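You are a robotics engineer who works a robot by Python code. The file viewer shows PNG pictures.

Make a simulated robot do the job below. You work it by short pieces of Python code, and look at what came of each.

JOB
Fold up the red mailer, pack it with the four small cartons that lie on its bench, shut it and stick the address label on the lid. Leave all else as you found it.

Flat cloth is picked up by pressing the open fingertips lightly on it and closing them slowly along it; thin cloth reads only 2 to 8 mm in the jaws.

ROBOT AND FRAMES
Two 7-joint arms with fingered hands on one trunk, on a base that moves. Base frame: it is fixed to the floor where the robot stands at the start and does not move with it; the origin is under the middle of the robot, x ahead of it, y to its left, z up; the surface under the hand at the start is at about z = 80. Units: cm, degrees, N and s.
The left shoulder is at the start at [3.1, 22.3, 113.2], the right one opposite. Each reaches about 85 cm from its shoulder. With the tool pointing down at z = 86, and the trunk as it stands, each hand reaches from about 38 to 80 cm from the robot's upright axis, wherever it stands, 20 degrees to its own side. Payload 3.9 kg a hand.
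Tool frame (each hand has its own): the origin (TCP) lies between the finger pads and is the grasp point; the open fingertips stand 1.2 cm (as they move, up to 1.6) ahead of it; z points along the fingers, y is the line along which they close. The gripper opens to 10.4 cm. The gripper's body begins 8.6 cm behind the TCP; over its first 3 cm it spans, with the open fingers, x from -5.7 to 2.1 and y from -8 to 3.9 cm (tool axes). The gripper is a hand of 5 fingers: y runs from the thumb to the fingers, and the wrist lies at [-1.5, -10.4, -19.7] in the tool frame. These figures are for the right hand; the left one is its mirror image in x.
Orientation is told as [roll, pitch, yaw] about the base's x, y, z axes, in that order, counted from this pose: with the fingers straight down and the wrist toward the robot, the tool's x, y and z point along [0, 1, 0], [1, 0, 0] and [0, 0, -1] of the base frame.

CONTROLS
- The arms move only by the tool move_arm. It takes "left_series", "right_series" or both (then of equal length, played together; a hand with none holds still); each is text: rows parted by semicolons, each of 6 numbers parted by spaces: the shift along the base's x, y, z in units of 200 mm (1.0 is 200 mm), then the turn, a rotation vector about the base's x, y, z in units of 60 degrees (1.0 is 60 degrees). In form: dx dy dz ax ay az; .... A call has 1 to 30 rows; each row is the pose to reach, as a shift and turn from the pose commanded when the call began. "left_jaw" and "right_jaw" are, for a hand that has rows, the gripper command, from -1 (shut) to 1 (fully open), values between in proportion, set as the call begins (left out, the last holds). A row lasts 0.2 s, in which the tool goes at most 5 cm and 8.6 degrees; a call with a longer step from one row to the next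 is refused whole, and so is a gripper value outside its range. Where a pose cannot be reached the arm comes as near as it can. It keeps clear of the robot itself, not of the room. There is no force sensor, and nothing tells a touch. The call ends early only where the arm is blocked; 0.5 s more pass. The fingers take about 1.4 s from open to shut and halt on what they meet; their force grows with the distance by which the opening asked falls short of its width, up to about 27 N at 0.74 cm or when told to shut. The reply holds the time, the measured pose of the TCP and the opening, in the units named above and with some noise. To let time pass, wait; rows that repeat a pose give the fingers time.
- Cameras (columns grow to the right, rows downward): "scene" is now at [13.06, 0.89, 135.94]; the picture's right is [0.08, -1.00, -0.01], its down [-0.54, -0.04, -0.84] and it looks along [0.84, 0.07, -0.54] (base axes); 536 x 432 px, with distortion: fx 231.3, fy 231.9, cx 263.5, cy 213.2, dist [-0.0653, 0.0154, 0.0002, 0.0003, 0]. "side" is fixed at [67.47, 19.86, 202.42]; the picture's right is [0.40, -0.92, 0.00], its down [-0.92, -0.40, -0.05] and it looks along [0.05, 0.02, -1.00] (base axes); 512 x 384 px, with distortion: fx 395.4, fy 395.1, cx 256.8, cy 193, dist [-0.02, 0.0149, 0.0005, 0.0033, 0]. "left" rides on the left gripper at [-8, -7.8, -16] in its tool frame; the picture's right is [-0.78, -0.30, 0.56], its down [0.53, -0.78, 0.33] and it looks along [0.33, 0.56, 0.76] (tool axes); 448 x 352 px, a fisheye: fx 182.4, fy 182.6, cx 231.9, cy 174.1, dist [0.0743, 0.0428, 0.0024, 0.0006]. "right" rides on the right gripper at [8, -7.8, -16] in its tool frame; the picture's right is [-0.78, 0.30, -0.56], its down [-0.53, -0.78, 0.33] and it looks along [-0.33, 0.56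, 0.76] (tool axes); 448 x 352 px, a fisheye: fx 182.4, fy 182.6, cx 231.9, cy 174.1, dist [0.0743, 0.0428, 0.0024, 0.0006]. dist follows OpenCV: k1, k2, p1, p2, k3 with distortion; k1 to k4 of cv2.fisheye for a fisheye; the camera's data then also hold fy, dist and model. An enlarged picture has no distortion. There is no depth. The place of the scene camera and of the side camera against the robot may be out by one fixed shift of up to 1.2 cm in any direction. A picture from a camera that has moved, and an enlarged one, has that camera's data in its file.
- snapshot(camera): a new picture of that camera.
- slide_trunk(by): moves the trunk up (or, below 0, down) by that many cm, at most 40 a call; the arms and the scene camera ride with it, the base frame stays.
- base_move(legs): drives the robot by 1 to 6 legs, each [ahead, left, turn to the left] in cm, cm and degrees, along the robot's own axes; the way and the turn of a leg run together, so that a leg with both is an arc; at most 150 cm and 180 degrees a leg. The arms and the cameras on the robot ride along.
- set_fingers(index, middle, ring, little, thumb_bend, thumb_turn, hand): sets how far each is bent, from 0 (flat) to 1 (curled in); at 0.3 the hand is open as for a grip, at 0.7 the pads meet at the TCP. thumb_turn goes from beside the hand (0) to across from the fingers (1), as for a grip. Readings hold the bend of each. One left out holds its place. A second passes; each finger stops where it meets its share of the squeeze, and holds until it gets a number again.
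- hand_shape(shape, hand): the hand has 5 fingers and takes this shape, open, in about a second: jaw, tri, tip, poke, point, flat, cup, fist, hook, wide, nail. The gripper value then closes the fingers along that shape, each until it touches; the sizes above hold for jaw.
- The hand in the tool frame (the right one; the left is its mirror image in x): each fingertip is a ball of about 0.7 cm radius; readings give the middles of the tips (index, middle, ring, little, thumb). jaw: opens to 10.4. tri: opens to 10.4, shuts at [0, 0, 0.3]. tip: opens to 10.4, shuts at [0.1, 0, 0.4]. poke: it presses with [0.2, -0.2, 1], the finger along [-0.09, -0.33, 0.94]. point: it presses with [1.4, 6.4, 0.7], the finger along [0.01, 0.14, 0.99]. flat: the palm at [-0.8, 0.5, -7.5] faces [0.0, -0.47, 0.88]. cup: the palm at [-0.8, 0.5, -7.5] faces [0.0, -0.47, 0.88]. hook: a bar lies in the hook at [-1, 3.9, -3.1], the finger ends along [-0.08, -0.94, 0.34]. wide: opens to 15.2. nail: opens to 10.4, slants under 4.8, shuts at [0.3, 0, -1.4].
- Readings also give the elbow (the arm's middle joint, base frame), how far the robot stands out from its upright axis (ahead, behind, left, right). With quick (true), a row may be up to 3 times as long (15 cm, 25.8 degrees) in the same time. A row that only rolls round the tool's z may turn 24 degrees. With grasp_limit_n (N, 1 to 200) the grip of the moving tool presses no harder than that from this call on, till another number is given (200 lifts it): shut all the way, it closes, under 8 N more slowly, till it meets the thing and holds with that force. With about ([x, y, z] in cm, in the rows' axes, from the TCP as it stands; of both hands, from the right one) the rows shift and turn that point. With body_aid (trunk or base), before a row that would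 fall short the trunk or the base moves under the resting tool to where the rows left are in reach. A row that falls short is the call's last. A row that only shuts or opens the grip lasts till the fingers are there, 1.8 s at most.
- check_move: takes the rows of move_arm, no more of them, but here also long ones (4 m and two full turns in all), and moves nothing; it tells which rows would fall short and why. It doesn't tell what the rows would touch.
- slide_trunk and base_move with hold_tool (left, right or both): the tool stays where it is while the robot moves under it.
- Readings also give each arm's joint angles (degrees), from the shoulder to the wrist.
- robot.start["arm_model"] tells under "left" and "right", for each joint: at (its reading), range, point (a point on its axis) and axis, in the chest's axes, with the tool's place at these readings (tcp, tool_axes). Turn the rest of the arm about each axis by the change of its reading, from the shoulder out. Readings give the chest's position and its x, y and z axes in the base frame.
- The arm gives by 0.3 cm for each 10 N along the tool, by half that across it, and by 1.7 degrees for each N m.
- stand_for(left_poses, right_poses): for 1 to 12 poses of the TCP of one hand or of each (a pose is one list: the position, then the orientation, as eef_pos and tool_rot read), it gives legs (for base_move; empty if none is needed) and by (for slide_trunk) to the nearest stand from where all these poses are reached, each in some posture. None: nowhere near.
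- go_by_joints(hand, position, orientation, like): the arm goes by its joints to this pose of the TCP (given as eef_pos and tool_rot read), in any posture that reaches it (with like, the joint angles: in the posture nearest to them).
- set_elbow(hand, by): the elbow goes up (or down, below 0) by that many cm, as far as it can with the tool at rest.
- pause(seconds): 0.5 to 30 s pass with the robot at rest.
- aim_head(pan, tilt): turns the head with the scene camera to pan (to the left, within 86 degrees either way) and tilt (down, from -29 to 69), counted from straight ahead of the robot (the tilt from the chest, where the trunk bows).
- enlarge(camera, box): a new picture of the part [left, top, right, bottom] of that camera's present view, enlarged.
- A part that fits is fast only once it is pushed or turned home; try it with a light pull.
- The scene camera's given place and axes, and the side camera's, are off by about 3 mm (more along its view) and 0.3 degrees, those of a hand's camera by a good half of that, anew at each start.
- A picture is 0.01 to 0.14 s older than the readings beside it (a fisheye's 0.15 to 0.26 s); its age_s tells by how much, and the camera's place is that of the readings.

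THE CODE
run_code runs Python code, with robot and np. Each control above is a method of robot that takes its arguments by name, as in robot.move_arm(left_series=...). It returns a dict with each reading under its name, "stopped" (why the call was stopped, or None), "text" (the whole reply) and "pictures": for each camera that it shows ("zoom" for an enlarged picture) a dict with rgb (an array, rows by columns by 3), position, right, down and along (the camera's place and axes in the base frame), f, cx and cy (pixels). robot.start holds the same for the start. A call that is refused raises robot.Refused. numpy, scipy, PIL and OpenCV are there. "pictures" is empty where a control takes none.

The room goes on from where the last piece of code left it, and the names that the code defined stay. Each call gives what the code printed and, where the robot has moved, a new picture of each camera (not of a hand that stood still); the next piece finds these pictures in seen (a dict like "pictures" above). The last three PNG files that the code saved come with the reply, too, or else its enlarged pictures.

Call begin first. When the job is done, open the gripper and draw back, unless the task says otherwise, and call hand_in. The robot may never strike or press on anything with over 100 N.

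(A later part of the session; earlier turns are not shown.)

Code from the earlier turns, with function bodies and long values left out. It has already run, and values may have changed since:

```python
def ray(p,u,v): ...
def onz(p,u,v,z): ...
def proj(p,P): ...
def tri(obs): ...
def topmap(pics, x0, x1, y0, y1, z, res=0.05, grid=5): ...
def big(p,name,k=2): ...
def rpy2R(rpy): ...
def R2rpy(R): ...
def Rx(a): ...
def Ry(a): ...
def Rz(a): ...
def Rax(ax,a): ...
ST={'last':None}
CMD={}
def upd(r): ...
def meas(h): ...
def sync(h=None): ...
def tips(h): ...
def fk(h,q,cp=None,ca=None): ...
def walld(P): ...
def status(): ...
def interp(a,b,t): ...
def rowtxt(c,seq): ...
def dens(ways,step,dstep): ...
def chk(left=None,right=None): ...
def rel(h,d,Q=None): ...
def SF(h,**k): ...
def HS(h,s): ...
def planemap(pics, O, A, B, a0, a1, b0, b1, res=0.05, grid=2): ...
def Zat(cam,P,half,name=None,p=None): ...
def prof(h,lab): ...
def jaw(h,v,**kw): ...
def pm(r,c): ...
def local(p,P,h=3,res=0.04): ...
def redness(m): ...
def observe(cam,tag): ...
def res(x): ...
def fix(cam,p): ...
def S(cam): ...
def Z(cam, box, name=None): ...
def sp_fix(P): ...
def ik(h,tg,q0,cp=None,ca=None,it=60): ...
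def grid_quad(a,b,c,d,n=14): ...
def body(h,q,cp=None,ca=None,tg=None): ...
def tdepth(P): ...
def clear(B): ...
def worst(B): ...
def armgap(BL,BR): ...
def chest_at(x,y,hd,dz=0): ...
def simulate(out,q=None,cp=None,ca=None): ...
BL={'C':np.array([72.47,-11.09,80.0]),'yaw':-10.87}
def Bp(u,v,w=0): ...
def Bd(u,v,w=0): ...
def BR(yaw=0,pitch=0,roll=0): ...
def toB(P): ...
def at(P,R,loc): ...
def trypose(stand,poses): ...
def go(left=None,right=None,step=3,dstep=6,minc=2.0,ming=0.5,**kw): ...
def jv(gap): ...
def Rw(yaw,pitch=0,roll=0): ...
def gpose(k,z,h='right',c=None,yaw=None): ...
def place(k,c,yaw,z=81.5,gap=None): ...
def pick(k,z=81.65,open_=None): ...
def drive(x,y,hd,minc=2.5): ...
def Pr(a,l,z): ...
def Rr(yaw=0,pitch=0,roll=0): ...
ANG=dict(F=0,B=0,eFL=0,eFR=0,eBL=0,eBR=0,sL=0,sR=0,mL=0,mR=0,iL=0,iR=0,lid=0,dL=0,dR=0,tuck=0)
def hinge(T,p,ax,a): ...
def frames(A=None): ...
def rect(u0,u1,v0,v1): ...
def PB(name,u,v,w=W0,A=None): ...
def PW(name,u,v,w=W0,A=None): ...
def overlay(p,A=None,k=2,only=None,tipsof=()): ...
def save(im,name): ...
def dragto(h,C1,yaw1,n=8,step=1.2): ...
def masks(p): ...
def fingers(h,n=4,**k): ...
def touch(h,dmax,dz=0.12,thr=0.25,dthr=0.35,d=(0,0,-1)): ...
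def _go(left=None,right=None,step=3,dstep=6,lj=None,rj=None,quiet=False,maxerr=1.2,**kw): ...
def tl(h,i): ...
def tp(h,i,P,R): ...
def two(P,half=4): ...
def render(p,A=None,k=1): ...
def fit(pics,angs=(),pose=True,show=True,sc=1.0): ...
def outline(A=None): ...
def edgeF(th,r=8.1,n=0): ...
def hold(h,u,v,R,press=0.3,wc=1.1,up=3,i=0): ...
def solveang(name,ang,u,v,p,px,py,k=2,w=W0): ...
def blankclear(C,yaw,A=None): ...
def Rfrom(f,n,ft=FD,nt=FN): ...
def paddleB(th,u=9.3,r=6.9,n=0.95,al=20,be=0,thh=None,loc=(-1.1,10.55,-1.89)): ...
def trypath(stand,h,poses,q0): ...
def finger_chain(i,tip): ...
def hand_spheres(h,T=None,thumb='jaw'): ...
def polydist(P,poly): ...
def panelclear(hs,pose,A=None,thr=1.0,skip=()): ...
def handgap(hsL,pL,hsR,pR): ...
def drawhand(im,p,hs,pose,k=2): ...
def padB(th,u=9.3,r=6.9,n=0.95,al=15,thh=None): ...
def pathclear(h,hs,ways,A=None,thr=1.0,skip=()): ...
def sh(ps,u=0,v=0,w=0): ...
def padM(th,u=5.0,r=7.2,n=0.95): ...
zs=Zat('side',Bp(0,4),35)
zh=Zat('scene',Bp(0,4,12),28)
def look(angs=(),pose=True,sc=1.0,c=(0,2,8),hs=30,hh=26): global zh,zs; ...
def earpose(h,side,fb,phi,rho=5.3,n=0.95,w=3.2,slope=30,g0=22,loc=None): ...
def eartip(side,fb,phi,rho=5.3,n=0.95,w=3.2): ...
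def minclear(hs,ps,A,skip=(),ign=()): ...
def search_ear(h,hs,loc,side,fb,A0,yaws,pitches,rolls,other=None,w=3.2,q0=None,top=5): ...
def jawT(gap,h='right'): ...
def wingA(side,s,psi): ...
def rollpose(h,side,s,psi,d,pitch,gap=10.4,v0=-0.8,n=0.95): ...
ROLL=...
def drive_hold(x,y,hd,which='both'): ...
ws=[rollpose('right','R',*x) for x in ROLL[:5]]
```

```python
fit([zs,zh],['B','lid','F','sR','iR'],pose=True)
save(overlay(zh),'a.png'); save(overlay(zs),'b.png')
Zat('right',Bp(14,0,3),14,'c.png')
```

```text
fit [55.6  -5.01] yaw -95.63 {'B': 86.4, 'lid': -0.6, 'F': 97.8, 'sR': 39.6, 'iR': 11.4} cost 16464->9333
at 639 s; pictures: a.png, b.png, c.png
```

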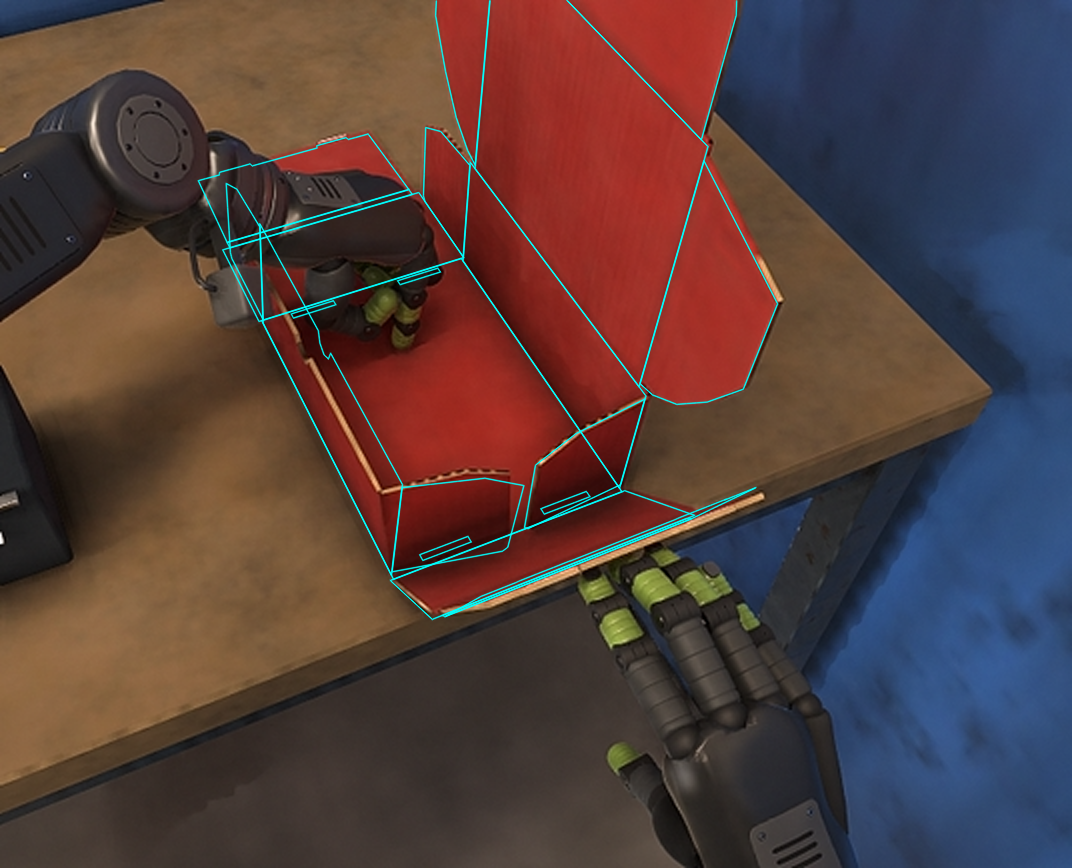

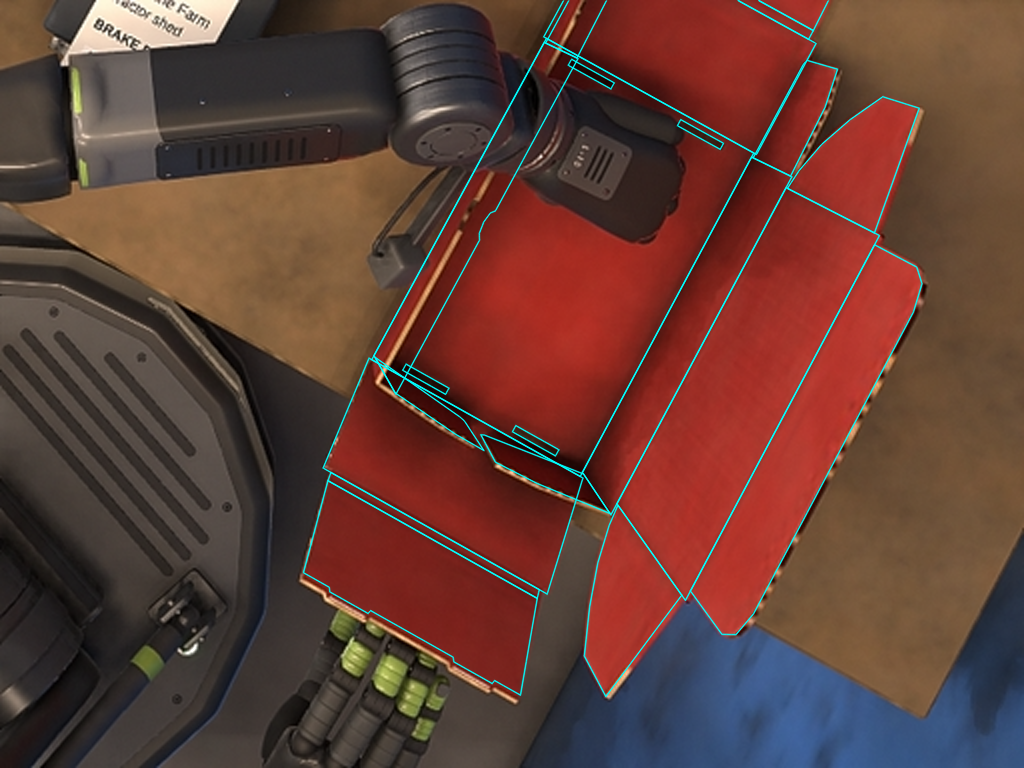

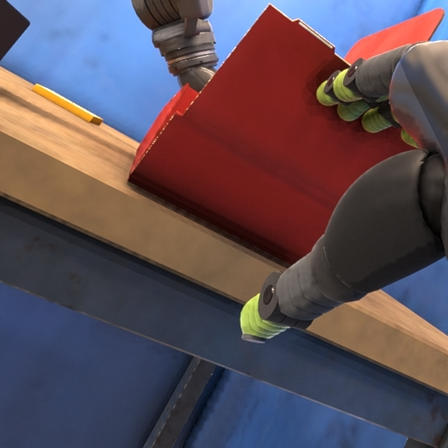

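```python
ANG['F']=90
ws=[rollpose('right','R',*x) for x in ROLL[5:10]]
go(right=ws,step=1.0,quiet=True)
status()
ANG.update(wingA('R',88,38))
look(['B','sR','iR'],c=(10,2,8),hs=26,hh=24)
print(toB(tips('right')))
```

```text
left pos [60.97 -6.06 81.16] rpy [ -0.1 -12.2 -93.3] gap 0.00 q [ 74  14 -76  52 103 -45 -48] elb [ 47.  34. 102.] err [-0.02 -0.07  0.44] 0.2deg
right pos [42.46 -3.05 89.71] rpy [  0.1 -50.1  -5.5] gap 10.19 q [ -8  -5 -13 133  12 -36 -18] elb [-5.  6. 81.] err [-0.05 -0.13 -0.  ] 0.2deg
base [4.73, 22.02, -25.2] chest [4.0, 22.25, 113.06] t 642.2 stopped None
fit [55.72 -5.06] yaw -95.75 {'B': 84.8, 'sR': 93.5, 'iR': 21.1} cost 13324->9324
[[ 9.32 -1.26 14.01]
 [ 9.34  0.47 13.86]
 [ 9.42  1.97 14.17]
 [11.2   3.63 14.97]
 [17.12 -0.57  5.  ]]
at 642 s; pictures: scene, right, side, a.png, b.png
```

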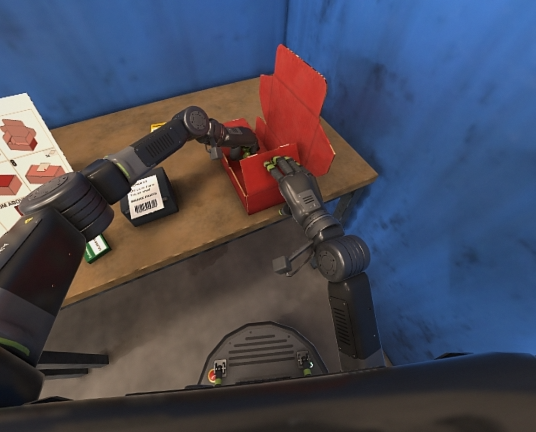

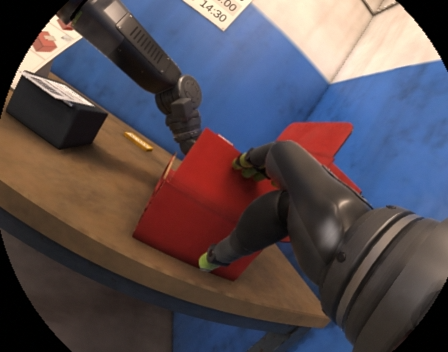

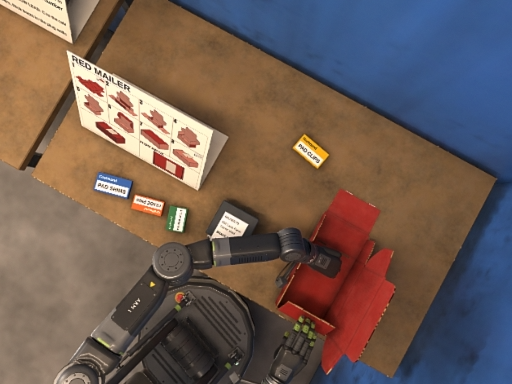

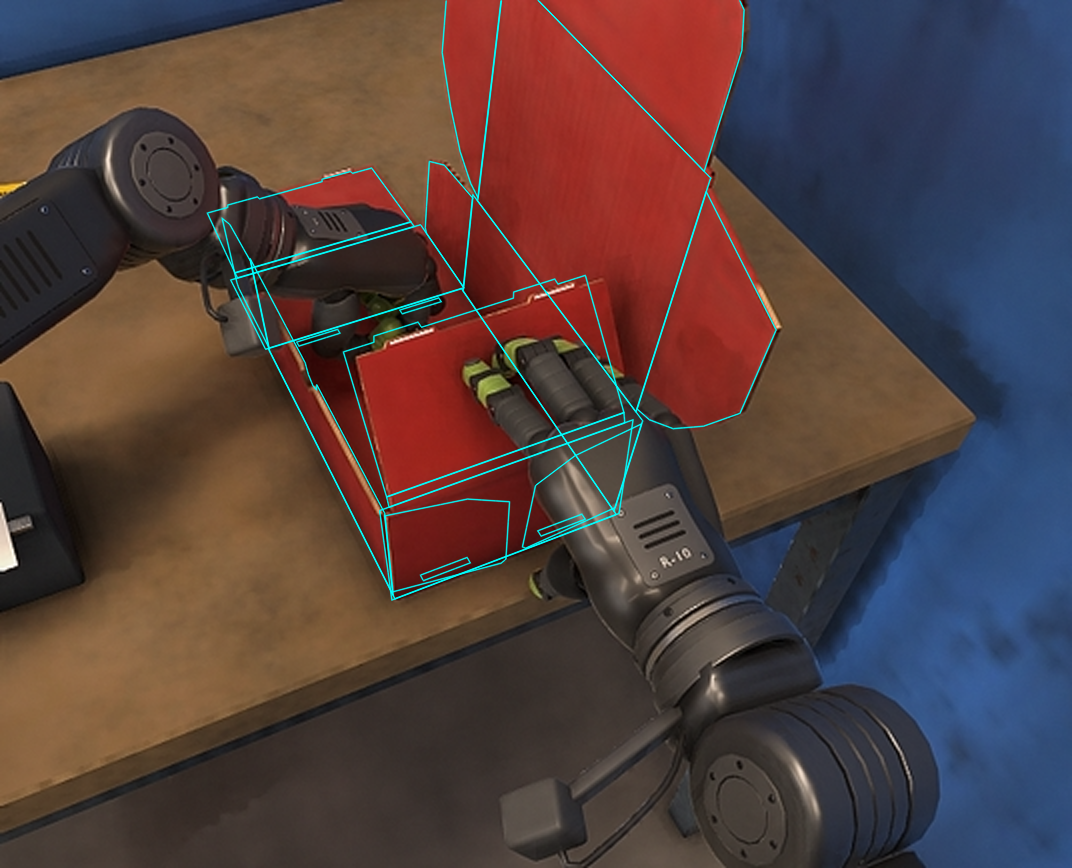

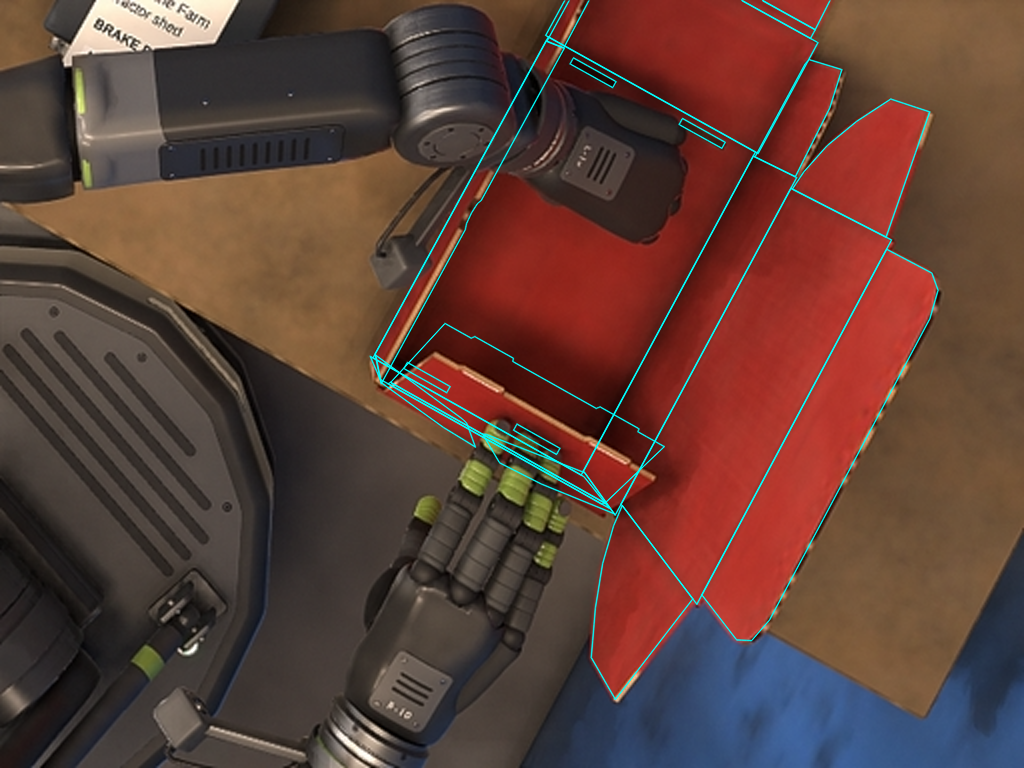

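```python
ws=[rollpose('right','R',*x) for x in ROLL[10:14]]
go(right=ws,step=0.8,quiet=True)
status()
ANG.update(wingA('R',90,90))
look(['B'],c=(10,2,8),hs=22,hh=20)
print(toB(tips('right')))
Zat('right',Bp(10,-3,6),10,'c.png')
```

```text
left pos [60.97 -5.94 81.05] rpy [  0.  -12.  -93.5] gap 0.00 q [ 74  15 -76  52 103 -45 -48] elb [ 47.  34. 102.] err [-0.02  0.05  0.33] 0.2deg
right pos [44.29 -3.14 87.42] rpy [ -0.2 -28.   -5.6] gap 10.19 q [ 10   0 -19 130   1 -69   1] elb [ 3. -1. 80.] err [-0.33 -0.    0.08] 0.2deg
base [4.73, 22.02, -25.2] chest [4.1, 22.3, 112.94] t 644.0 stopped None
fit [55.72 -5.06] yaw -95.87 {'B': 85.0} cost 13010->12664
[[ 6.18 -1.34  9.87]
 [ 6.05  0.3   9.9 ]
 [ 6.22  1.89 10.08]
 [ 7.57  3.54 11.5 ]
 [16.79 -0.63  4.46]]
at 644 s; pictures: scene, right, side, a.png, b.png, c.png
```

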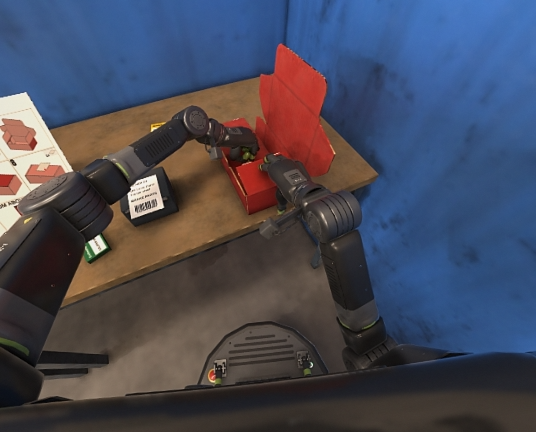

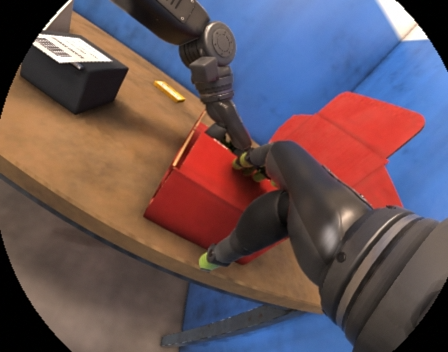

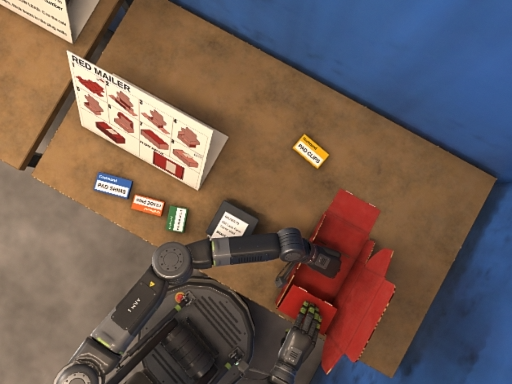

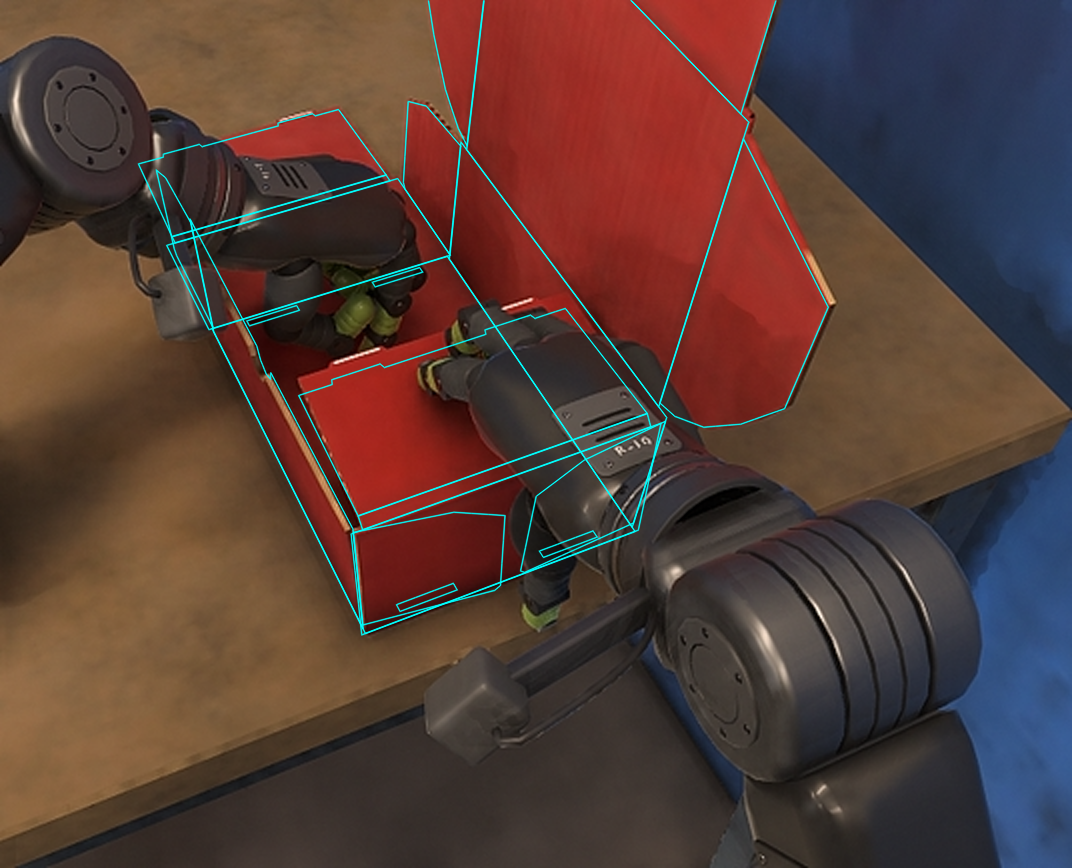

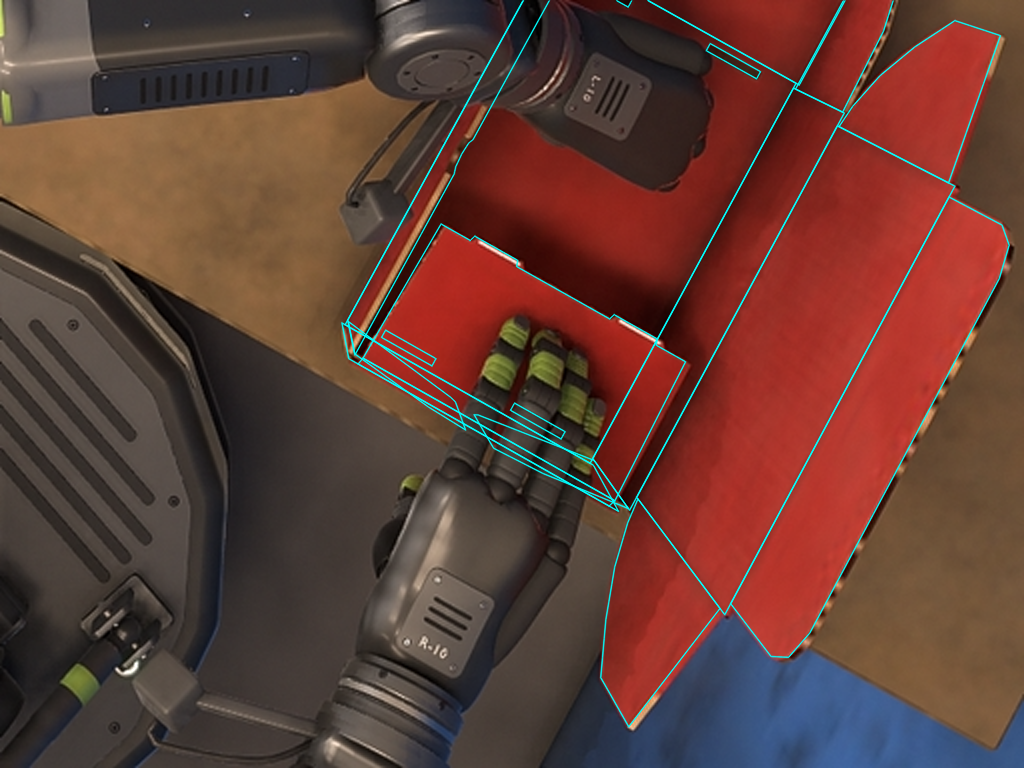

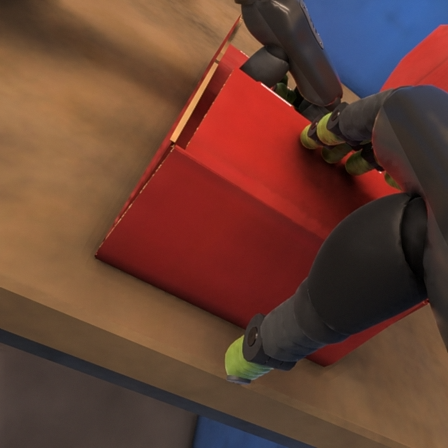

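```python
print(toB(tips('left')), ST['last']['left_fingertips'])
ws=[rollpose('right','R',*x) for x in ROLL[14:16]]
go(left=[rel('left',(0,0,-0.08)),rel('left',(0,0,-0.16))],right=ws,step=0.7,quiet=True)
status()
ANG.update(wingA('R',90,108))
look([],c=(10,2,8),hs=18,hh=16)
print(toB(tips('right')))
Zat('left',Bp(8,0,4),12,'c.png')
```

```text
[[-4.83 -0.51  0.98]
 [-6.16 -0.99  5.51]
 [-7.72 -1.63  6.38]
 [-8.93 -2.05  6.91]
 [-4.74 -0.74  4.99]] [[-0.44, -0.86, -0.11], [0.9, -0.34, -4.63], [2.49, -0.72, -5.6], [3.72, -0.97, -6.2], [-0.52, -0.26, -4.08]]
left pos [61.05 -6.12 81.16] rpy [  0.  -12.3 -93.3] gap 0.00 q [ 74  14 -76  52 103 -45 -48] elb [ 47.  33. 102.] err [ 0.06 -0.13  0.6 ] 0.3deg
right pos [44.08 -3.18 86.87] rpy [ -0.2 -12.1  -5.7] gap 10.19 q [ 23   3 -23 125   5 -91   9] elb [ 9. -6. 82.] err [-0.06 -0.11 -0.06] 0.3deg
base [4.73, 22.02, -25.2] chest [4.06, 22.41, 113.09] t 645.4 stopped None
fit [55.65 -5.04] yaw -95.77 {} cost 19409->19319
[[ 5.84 -1.27  7.75]
 [ 5.86  0.39  7.73]
 [ 5.83  1.96  7.96]
 [ 6.75  3.61  9.7 ]
 [17.53 -0.59  5.46]]
at 645 s; pictures: scene, right, side, a.png, b.png, c.png
```

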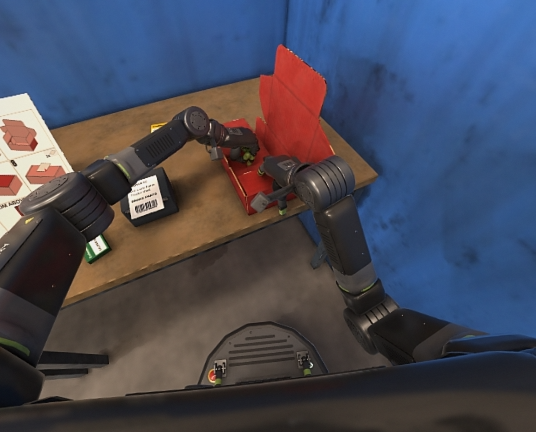

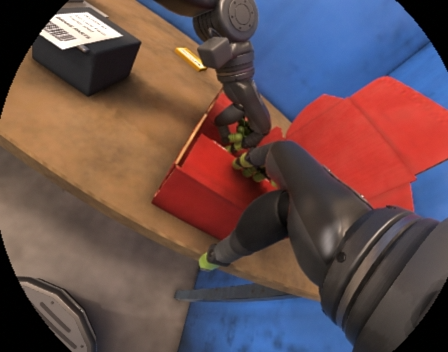

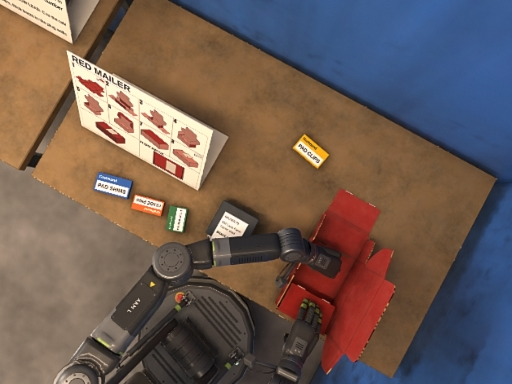

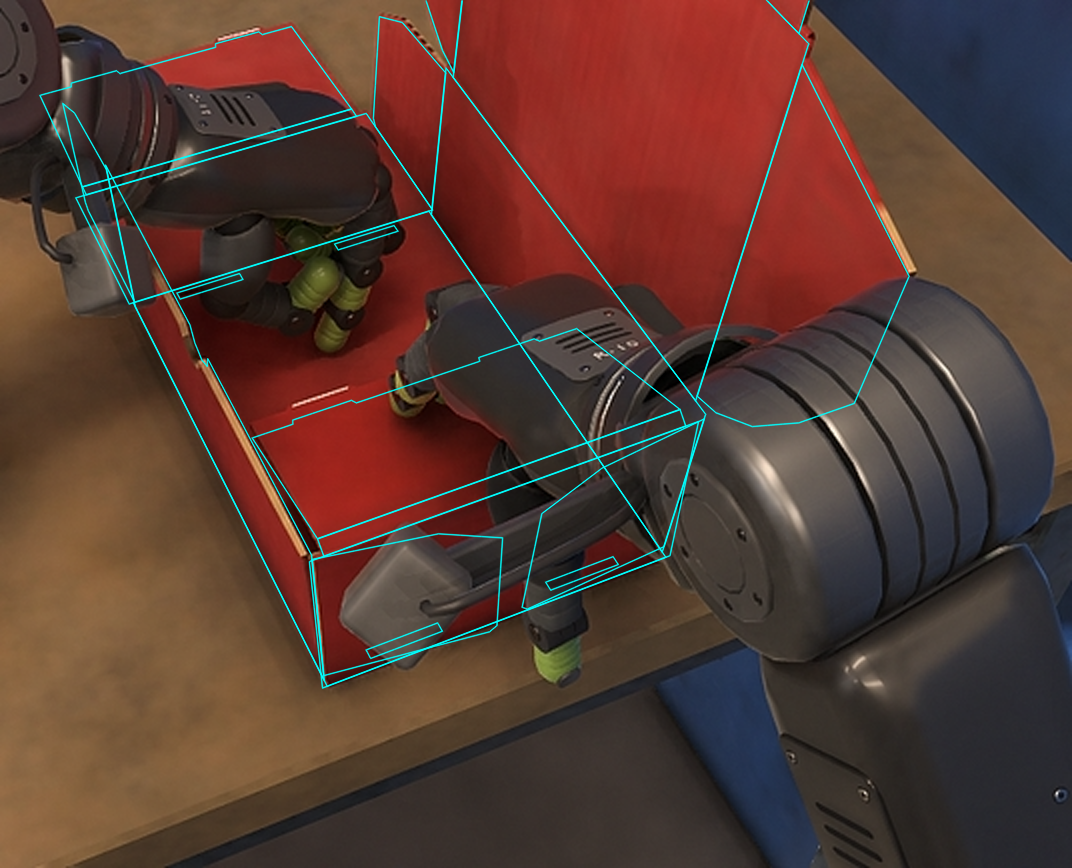

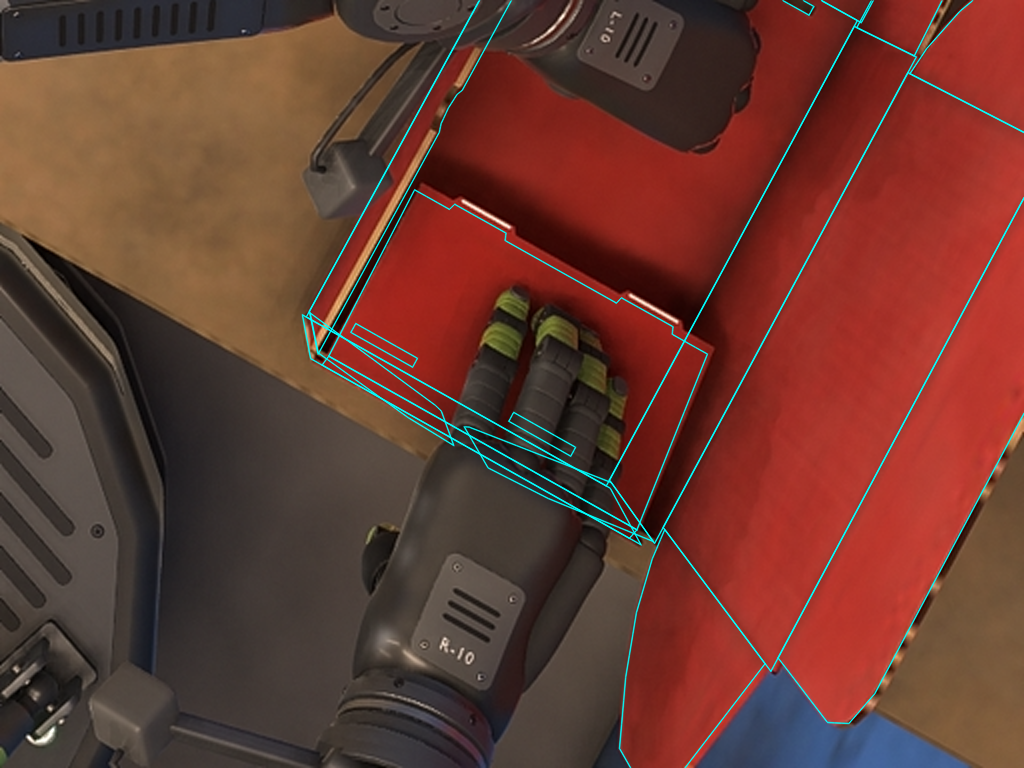

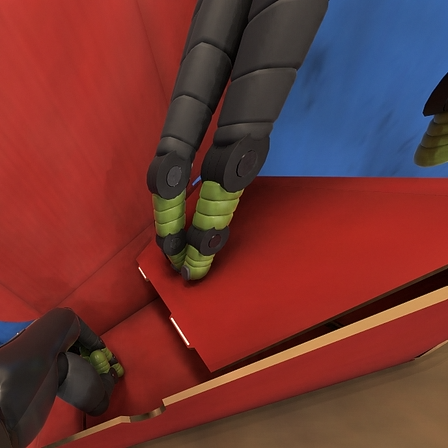

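```python
for g in [9.4,8.4,7.4,6.6,5.9]:
    go(right=rollpose('right','R',90,112,5.3,-12,gap=g),rj=jv(g),step=0.7,quiet=True)
    T=toB(tips('right')); print(g,round(ST['last']['right_opening'] if 'right_opening' in ST['last'] else -1,2),T[0],T[1],T[2],T[4],'err',meas('right')[0]-CMD['right'][0])
status()
look([],pose=False,c=(10,2,8),hs=18,hh=16)
Zat('left',Bp(8,0,4),12,'c.png')
```

```text
9.4 -1 [ 6.08 -1.37  7.55] [5.84 0.29 7.55] [5.94 1.92 7.85] [16.36 -0.82  5.46] err [ 0.05 -0.01 -0.03]
8.4 -1 [ 7.15 -1.46  7.26] [6.73 0.16 7.67] [5.96 1.92 8.02] [12.71 -0.93  6.31] err [0.08 0.08 0.04]
7.4 -1 [ 5.93 -1.25  7.72] [5.92 0.45 7.71] [5.9  2.2  8.04] [14.77 -0.77  5.95] err [ 0.02 -0.11  0.1 ]
6.6 -1 [ 6.29 -1.31  7.73] [6.14 0.44 7.78] [6.1  1.99 8.04] [13.12 -0.81  6.34] err [-0.04 -0.04  0.16]
5.9 -1 [ 6.37 -1.13  7.73] [6.1  0.5  7.71] [6.01 2.13 8.09] [12.53 -0.66  6.46] err [-0.13 -0.18  0.13]
left pos [61.12 -5.95 81.06] rpy [  0.  -12.2 -93.3] gap 0.00 q [ 74  15 -76  52 103 -45 -48] elb [ 47.  34. 102.] err [0.13 0.04 0.5 ] 0.2deg
right pos [46.   -3.46 87.37] rpy [ -0.1 -12.   -5.7] gap 5.21 q [ 30  10 -29 121  10 -90  18] elb [ 10. -10.  84.] err [-0.13 -0.18  0.13] 0.1deg
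base [4.73, 22.02, -25.2] chest [4.06, 22.4, 113.04] t 649.4 stopped None
Traceback (most recent call last):
  File "code96", line 5, in <module>
    look([],pose=False,c=(10,2,8),hs=18,hh=16)
    ~~~~^^^^^^^^^^^^^^^^^^^^^^^^^^^^^^^^^^^^^^
  File "code77", line 4, in look
    zs=Zat('side',Bp(c[0],c[1]),hs); zh=Zat('scene',Bp(*c),hh); fit([zs,zh],list(angs),pose=pose,sc=sc)
                                                                ~~~^^^^^^^^^^^^^^^^^^^^^^^^^^^^^^^^^^^^
  File "code41", line 32, in fit
    if show: print('fit',BL['C'][:2],'yaw %.2f'%BL['yaw'],{a:round(float(ANG[a]),1) for a in angs},'cost %d->%d'%(c0,r.fun))
                                                                                                   ~~~~~~~~~~~~~^~~~~~~~~~~
OverflowError: cannot convert float infinity to integer
at 650 s; pictures: scene, right, side, 1001_zoom.png, 1003_zoom.png
```

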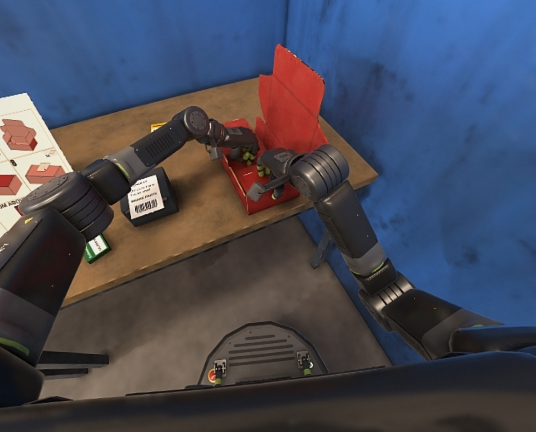

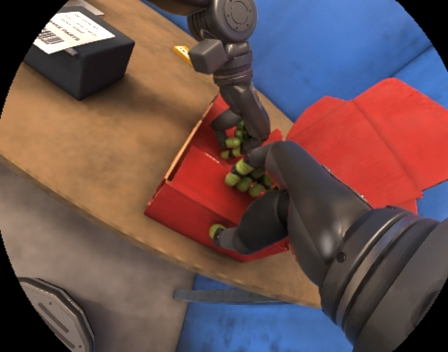

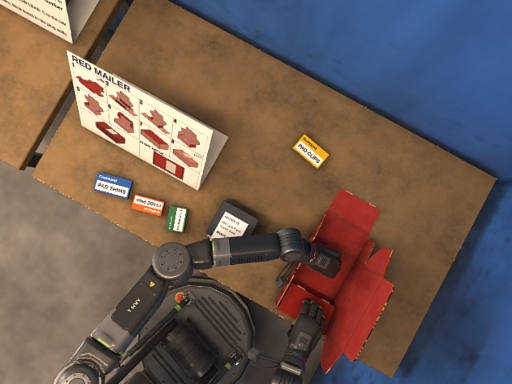

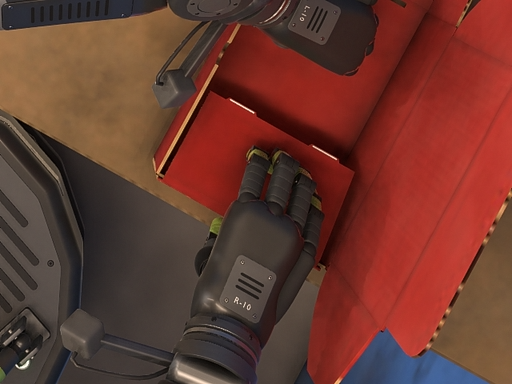

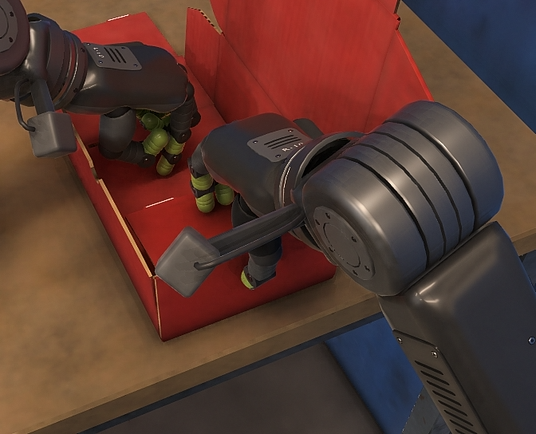

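```python
def look(angs=(),pose=True,sc=1.0,c=(0,2,8),hs=30,hh=26):
    global zs,zh
    zs=Zat('side',Bp(c[0],c[1]),hs); zh=Zat('scene',Bp(*c),hh)
    if pose or len(angs): fit([zs,zh],list(angs),pose=pose,sc=sc)
    save(overlay(zh),'a.png'); save(overlay(zs),'b.png')
def gapfor(h,side,psi,d,pitch,ut=12.75,v0=-0.8):
    best=None
    for g in np.arange(0,10.4,0.05):
        p,R=rollpose(h,side,90,psi,d,pitch,gap=g,v0=v0); t=toB(p+R@jawT(g,h)[4])
        e=abs(abs(t[0])-ut)
        if best is None or e<best[0]: best=(e,g,t)
    return best[1:]
SEQ=[(120,5.3,-9),(128,5.2,-6),(136,5.1,-4),(144,5.0,-3),(151,4.9,-2),(158,4.8,-1),(165,4.8,0),(171,4.8,0),(176,4.8,0),(180,4.8,0)]
for x in SEQ:
    g,t=gapfor('right','R',*x); p,R=rollpose('right','R',90,*x,gap=g); print(x,round(g,2),t,toB(p+R@jawT(g)[1]),toB(p))
for x in SEQ[:5]:
    g,t=gapfor('right','R',*x)
    go(right=rollpose('right','R',90,*x,gap=g),rj=jv(g),step=0.6,quiet=True)
    T=toB(tips('right')); print(x,round(g,2),T[0],T[1],T[2],T[4],'err',meas('right')[0]-CMD['right'][0])
status()
ANG.update(wingA('R',90,150))
look([],pose=False,c=(10,2,8),hs=18,hh=16)
Zat('left',Bp(8,0,4),12,'c.png')
```

```text
(120, 5.3, -9) 5.15 [12.76 -0.8   5.96] [6.17 0.3  6.85] [ 9.47 -0.8   6.73]
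(128, 5.2, -6) 4.75 [12.76 -0.8   5.68] [6.53 0.3  6.18] [ 9.63 -0.8   6.26]
(136, 5.1, -4) 4.3 [12.77 -0.8   5.33] [6.97 0.3  5.58] [ 9.84 -0.8   5.79]
(144, 5.0, -3) 3.8 [12.77 -0.8   4.94] [7.47 0.3  5.06] [10.09 -0.8   5.33]
(151, 4.9, -2) 3.3 [12.77 -0.8   4.67] [7.96 0.3  4.69] [10.33 -0.8   5.01]
(158, 4.8, -1) 2.75 [12.73 -0.8   4.46] [8.48 0.3  4.38] [10.56 -0.8   4.74]
(165, 4.8, 0) 2.25 [12.75 -0.8   4.19] [9.   0.3  4.04] [10.82 -0.8   4.44]
(171, 4.8, 0) 1.8 [12.76 -0.8   3.96] [9.46 0.3  3.81] [11.06 -0.8   4.21]
(176, 4.8, 0) 1.4 [12.77 -0.8   3.8 ] [9.87 0.3  3.65] [11.27 -0.8   4.05]
(180, 4.8, 0) 1.05 [12.75 -0.8   3.7 ] [10.2   0.3   3.55] [11.43 -0.8   3.95]
(120, 5.3, -9) 5.15 [ 6.21 -1.48  6.84] [6.19 0.3  6.88] [6.13 1.97 7.15] [12.75 -0.83  5.9 ] err [-0.06  0.03 -0.  ]
(128, 5.2, -6) 4.75 [ 6.41 -1.29  6.29] [6.36 0.38 6.27] [6.58 2.08 6.64] [12.33 -0.74  5.71] err [ 0.01 -0.1   0.07]
(136, 5.1, -4) 4.3 [ 6.87 -1.3   5.39] [6.8  0.31 5.4 ] [7.1  2.03 5.73] [12.27 -0.87  5.25] err [ 0.06 -0.03 -0.11]
(144, 5.0, -3) 3.8 [ 7.45 -1.23  5.22] [7.37 0.27 5.27] [7.88 2.03 5.55] [12.4  -0.71  5.12] err [-0.1  -0.07  0.12]
(151, 4.9, -2) 3.3 [ 7.81 -1.51  4.69] [7.72 0.16 4.68] [7.99 1.91 5.12] [12.18 -0.88  4.73] err [0.01 0.08 0.  ]
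left pos [61.17 -6.11 81.12] rpy [  0.  -12.3 -93.3] gap 0.00 q [ 74  14 -76  52 103 -45 -48] elb [ 47.  34. 102.] err [ 0.18 -0.12  0.56] 0.3deg
right pos [45.46 -3.13 85.01] rpy [ 0.1 -2.  -5.7] gap 3.34 q [ 35  12 -33 116  16 -96  22] elb [ 12. -12.  86.] err [0.01 0.08 0.  ] 0.1deg
base [4.73, 22.02, -25.2] chest [4.15, 22.39, 113.16] t 653.9 stopped None
at 654 s; pictures: scene, right, side, a.png, b.png, c.png
```

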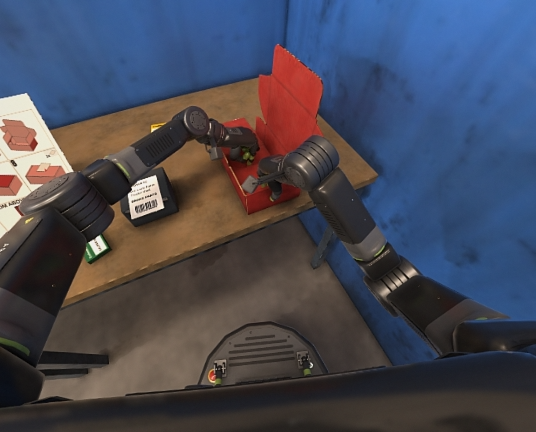

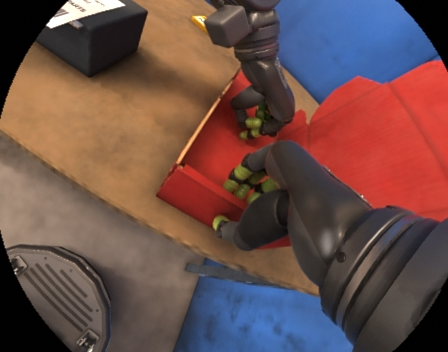

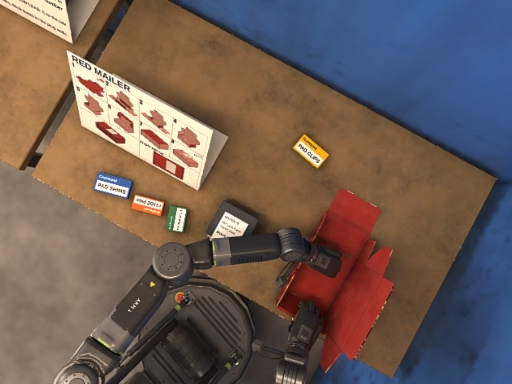

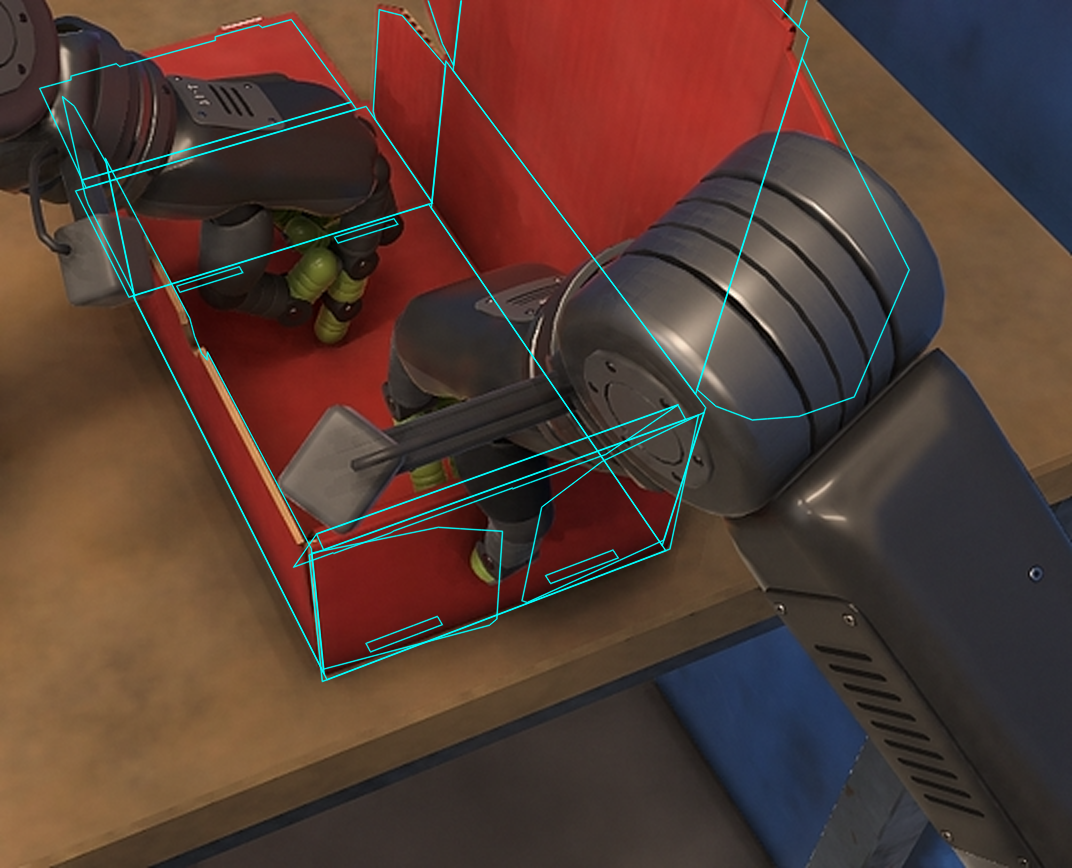

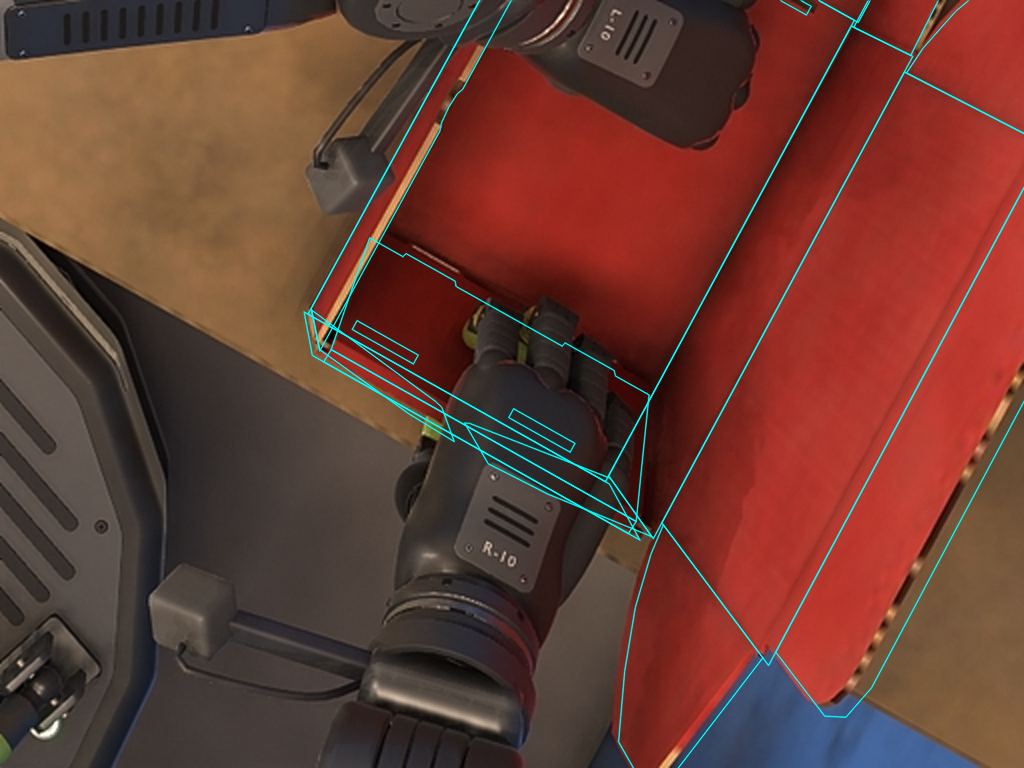

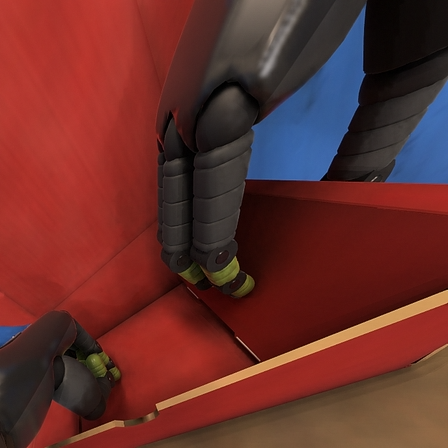

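```python
look(['B'],c=(0,2,8))
for x in SEQ[5:]:
    g,t=gapfor('right','R',*x,ut=12.9)
    go(right=rollpose('right','R',90,*x,gap=g),rj=jv(g),step=0.6,quiet=True)
    T=toB(tips('right')); print(x,round(g,2),T[0],T[1],T[2],T[4],'err',meas('right')[0]-CMD['right'][0])
status()
ANG.update(wingA('R',90,180))
look([],pose=False,c=(10,2,8),hs=18,hh=16)
Zat('left',Bp(9,0,3),9,'c.png')
```

```text
fit [55.9  -5.17] yaw -96.15 {'B': 86.5} cost 11616->8617
(158, 4.8, -1) 2.9 [ 8.71 -1.43  4.37] [8.68 0.29 4.62] [8.7  1.97 4.93] [12.53 -0.81  4.7 ] err [-0.18  0.02  0.1 ]
(165, 4.8, 0) 2.4 [ 9.16 -1.42  4.33] [9.18 0.26 4.31] [9.05 1.93 4.64] [12.42 -0.8   4.54] err [-0.15  0.11  0.2 ]
(171, 4.8, 0) 1.95 [ 9.2  -1.53  4.2 ] [9.21 0.29 4.29] [9.17 1.93 4.61] [12.43 -0.96  4.45] err [0.05 0.05 0.4 ]
(176, 4.8, 0) 1.55 [ 9.39 -1.53  4.38] [9.28 0.16 4.38] [9.36 2.02 4.55] [12.35 -0.93  4.48] err [ 0.14 -0.01  0.56]
(180, 4.8, 0) 1.2 [ 9.43 -1.56  4.38] [9.29 0.3  4.32] [9.46 1.88 4.67] [12.38 -0.96  4.46] err [0.27 0.   0.65]
left pos [61.06 -6.12 81.16] rpy [  0.1 -12.2 -93.3] gap 0.00 q [ 74  14 -76  52 103 -45 -48] elb [ 48.  34. 102.] err [ 0.07 -0.13  0.6 ] 0.2deg
right pos [44.82 -3.14 84.6 ] rpy [ 0.  -0.8 -6. ] gap 2.09 q [ 34  12 -33 116  16 -97  22] elb [ 12. -12.  86.] err [0.27 0.   0.65] 0.8deg
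base [4.73, 22.02, -25.2] chest [4.11, 22.41, 113.17] t 657.8 stopped None
at 658 s; pictures: scene, right, side, a.png, b.png, c.png
```

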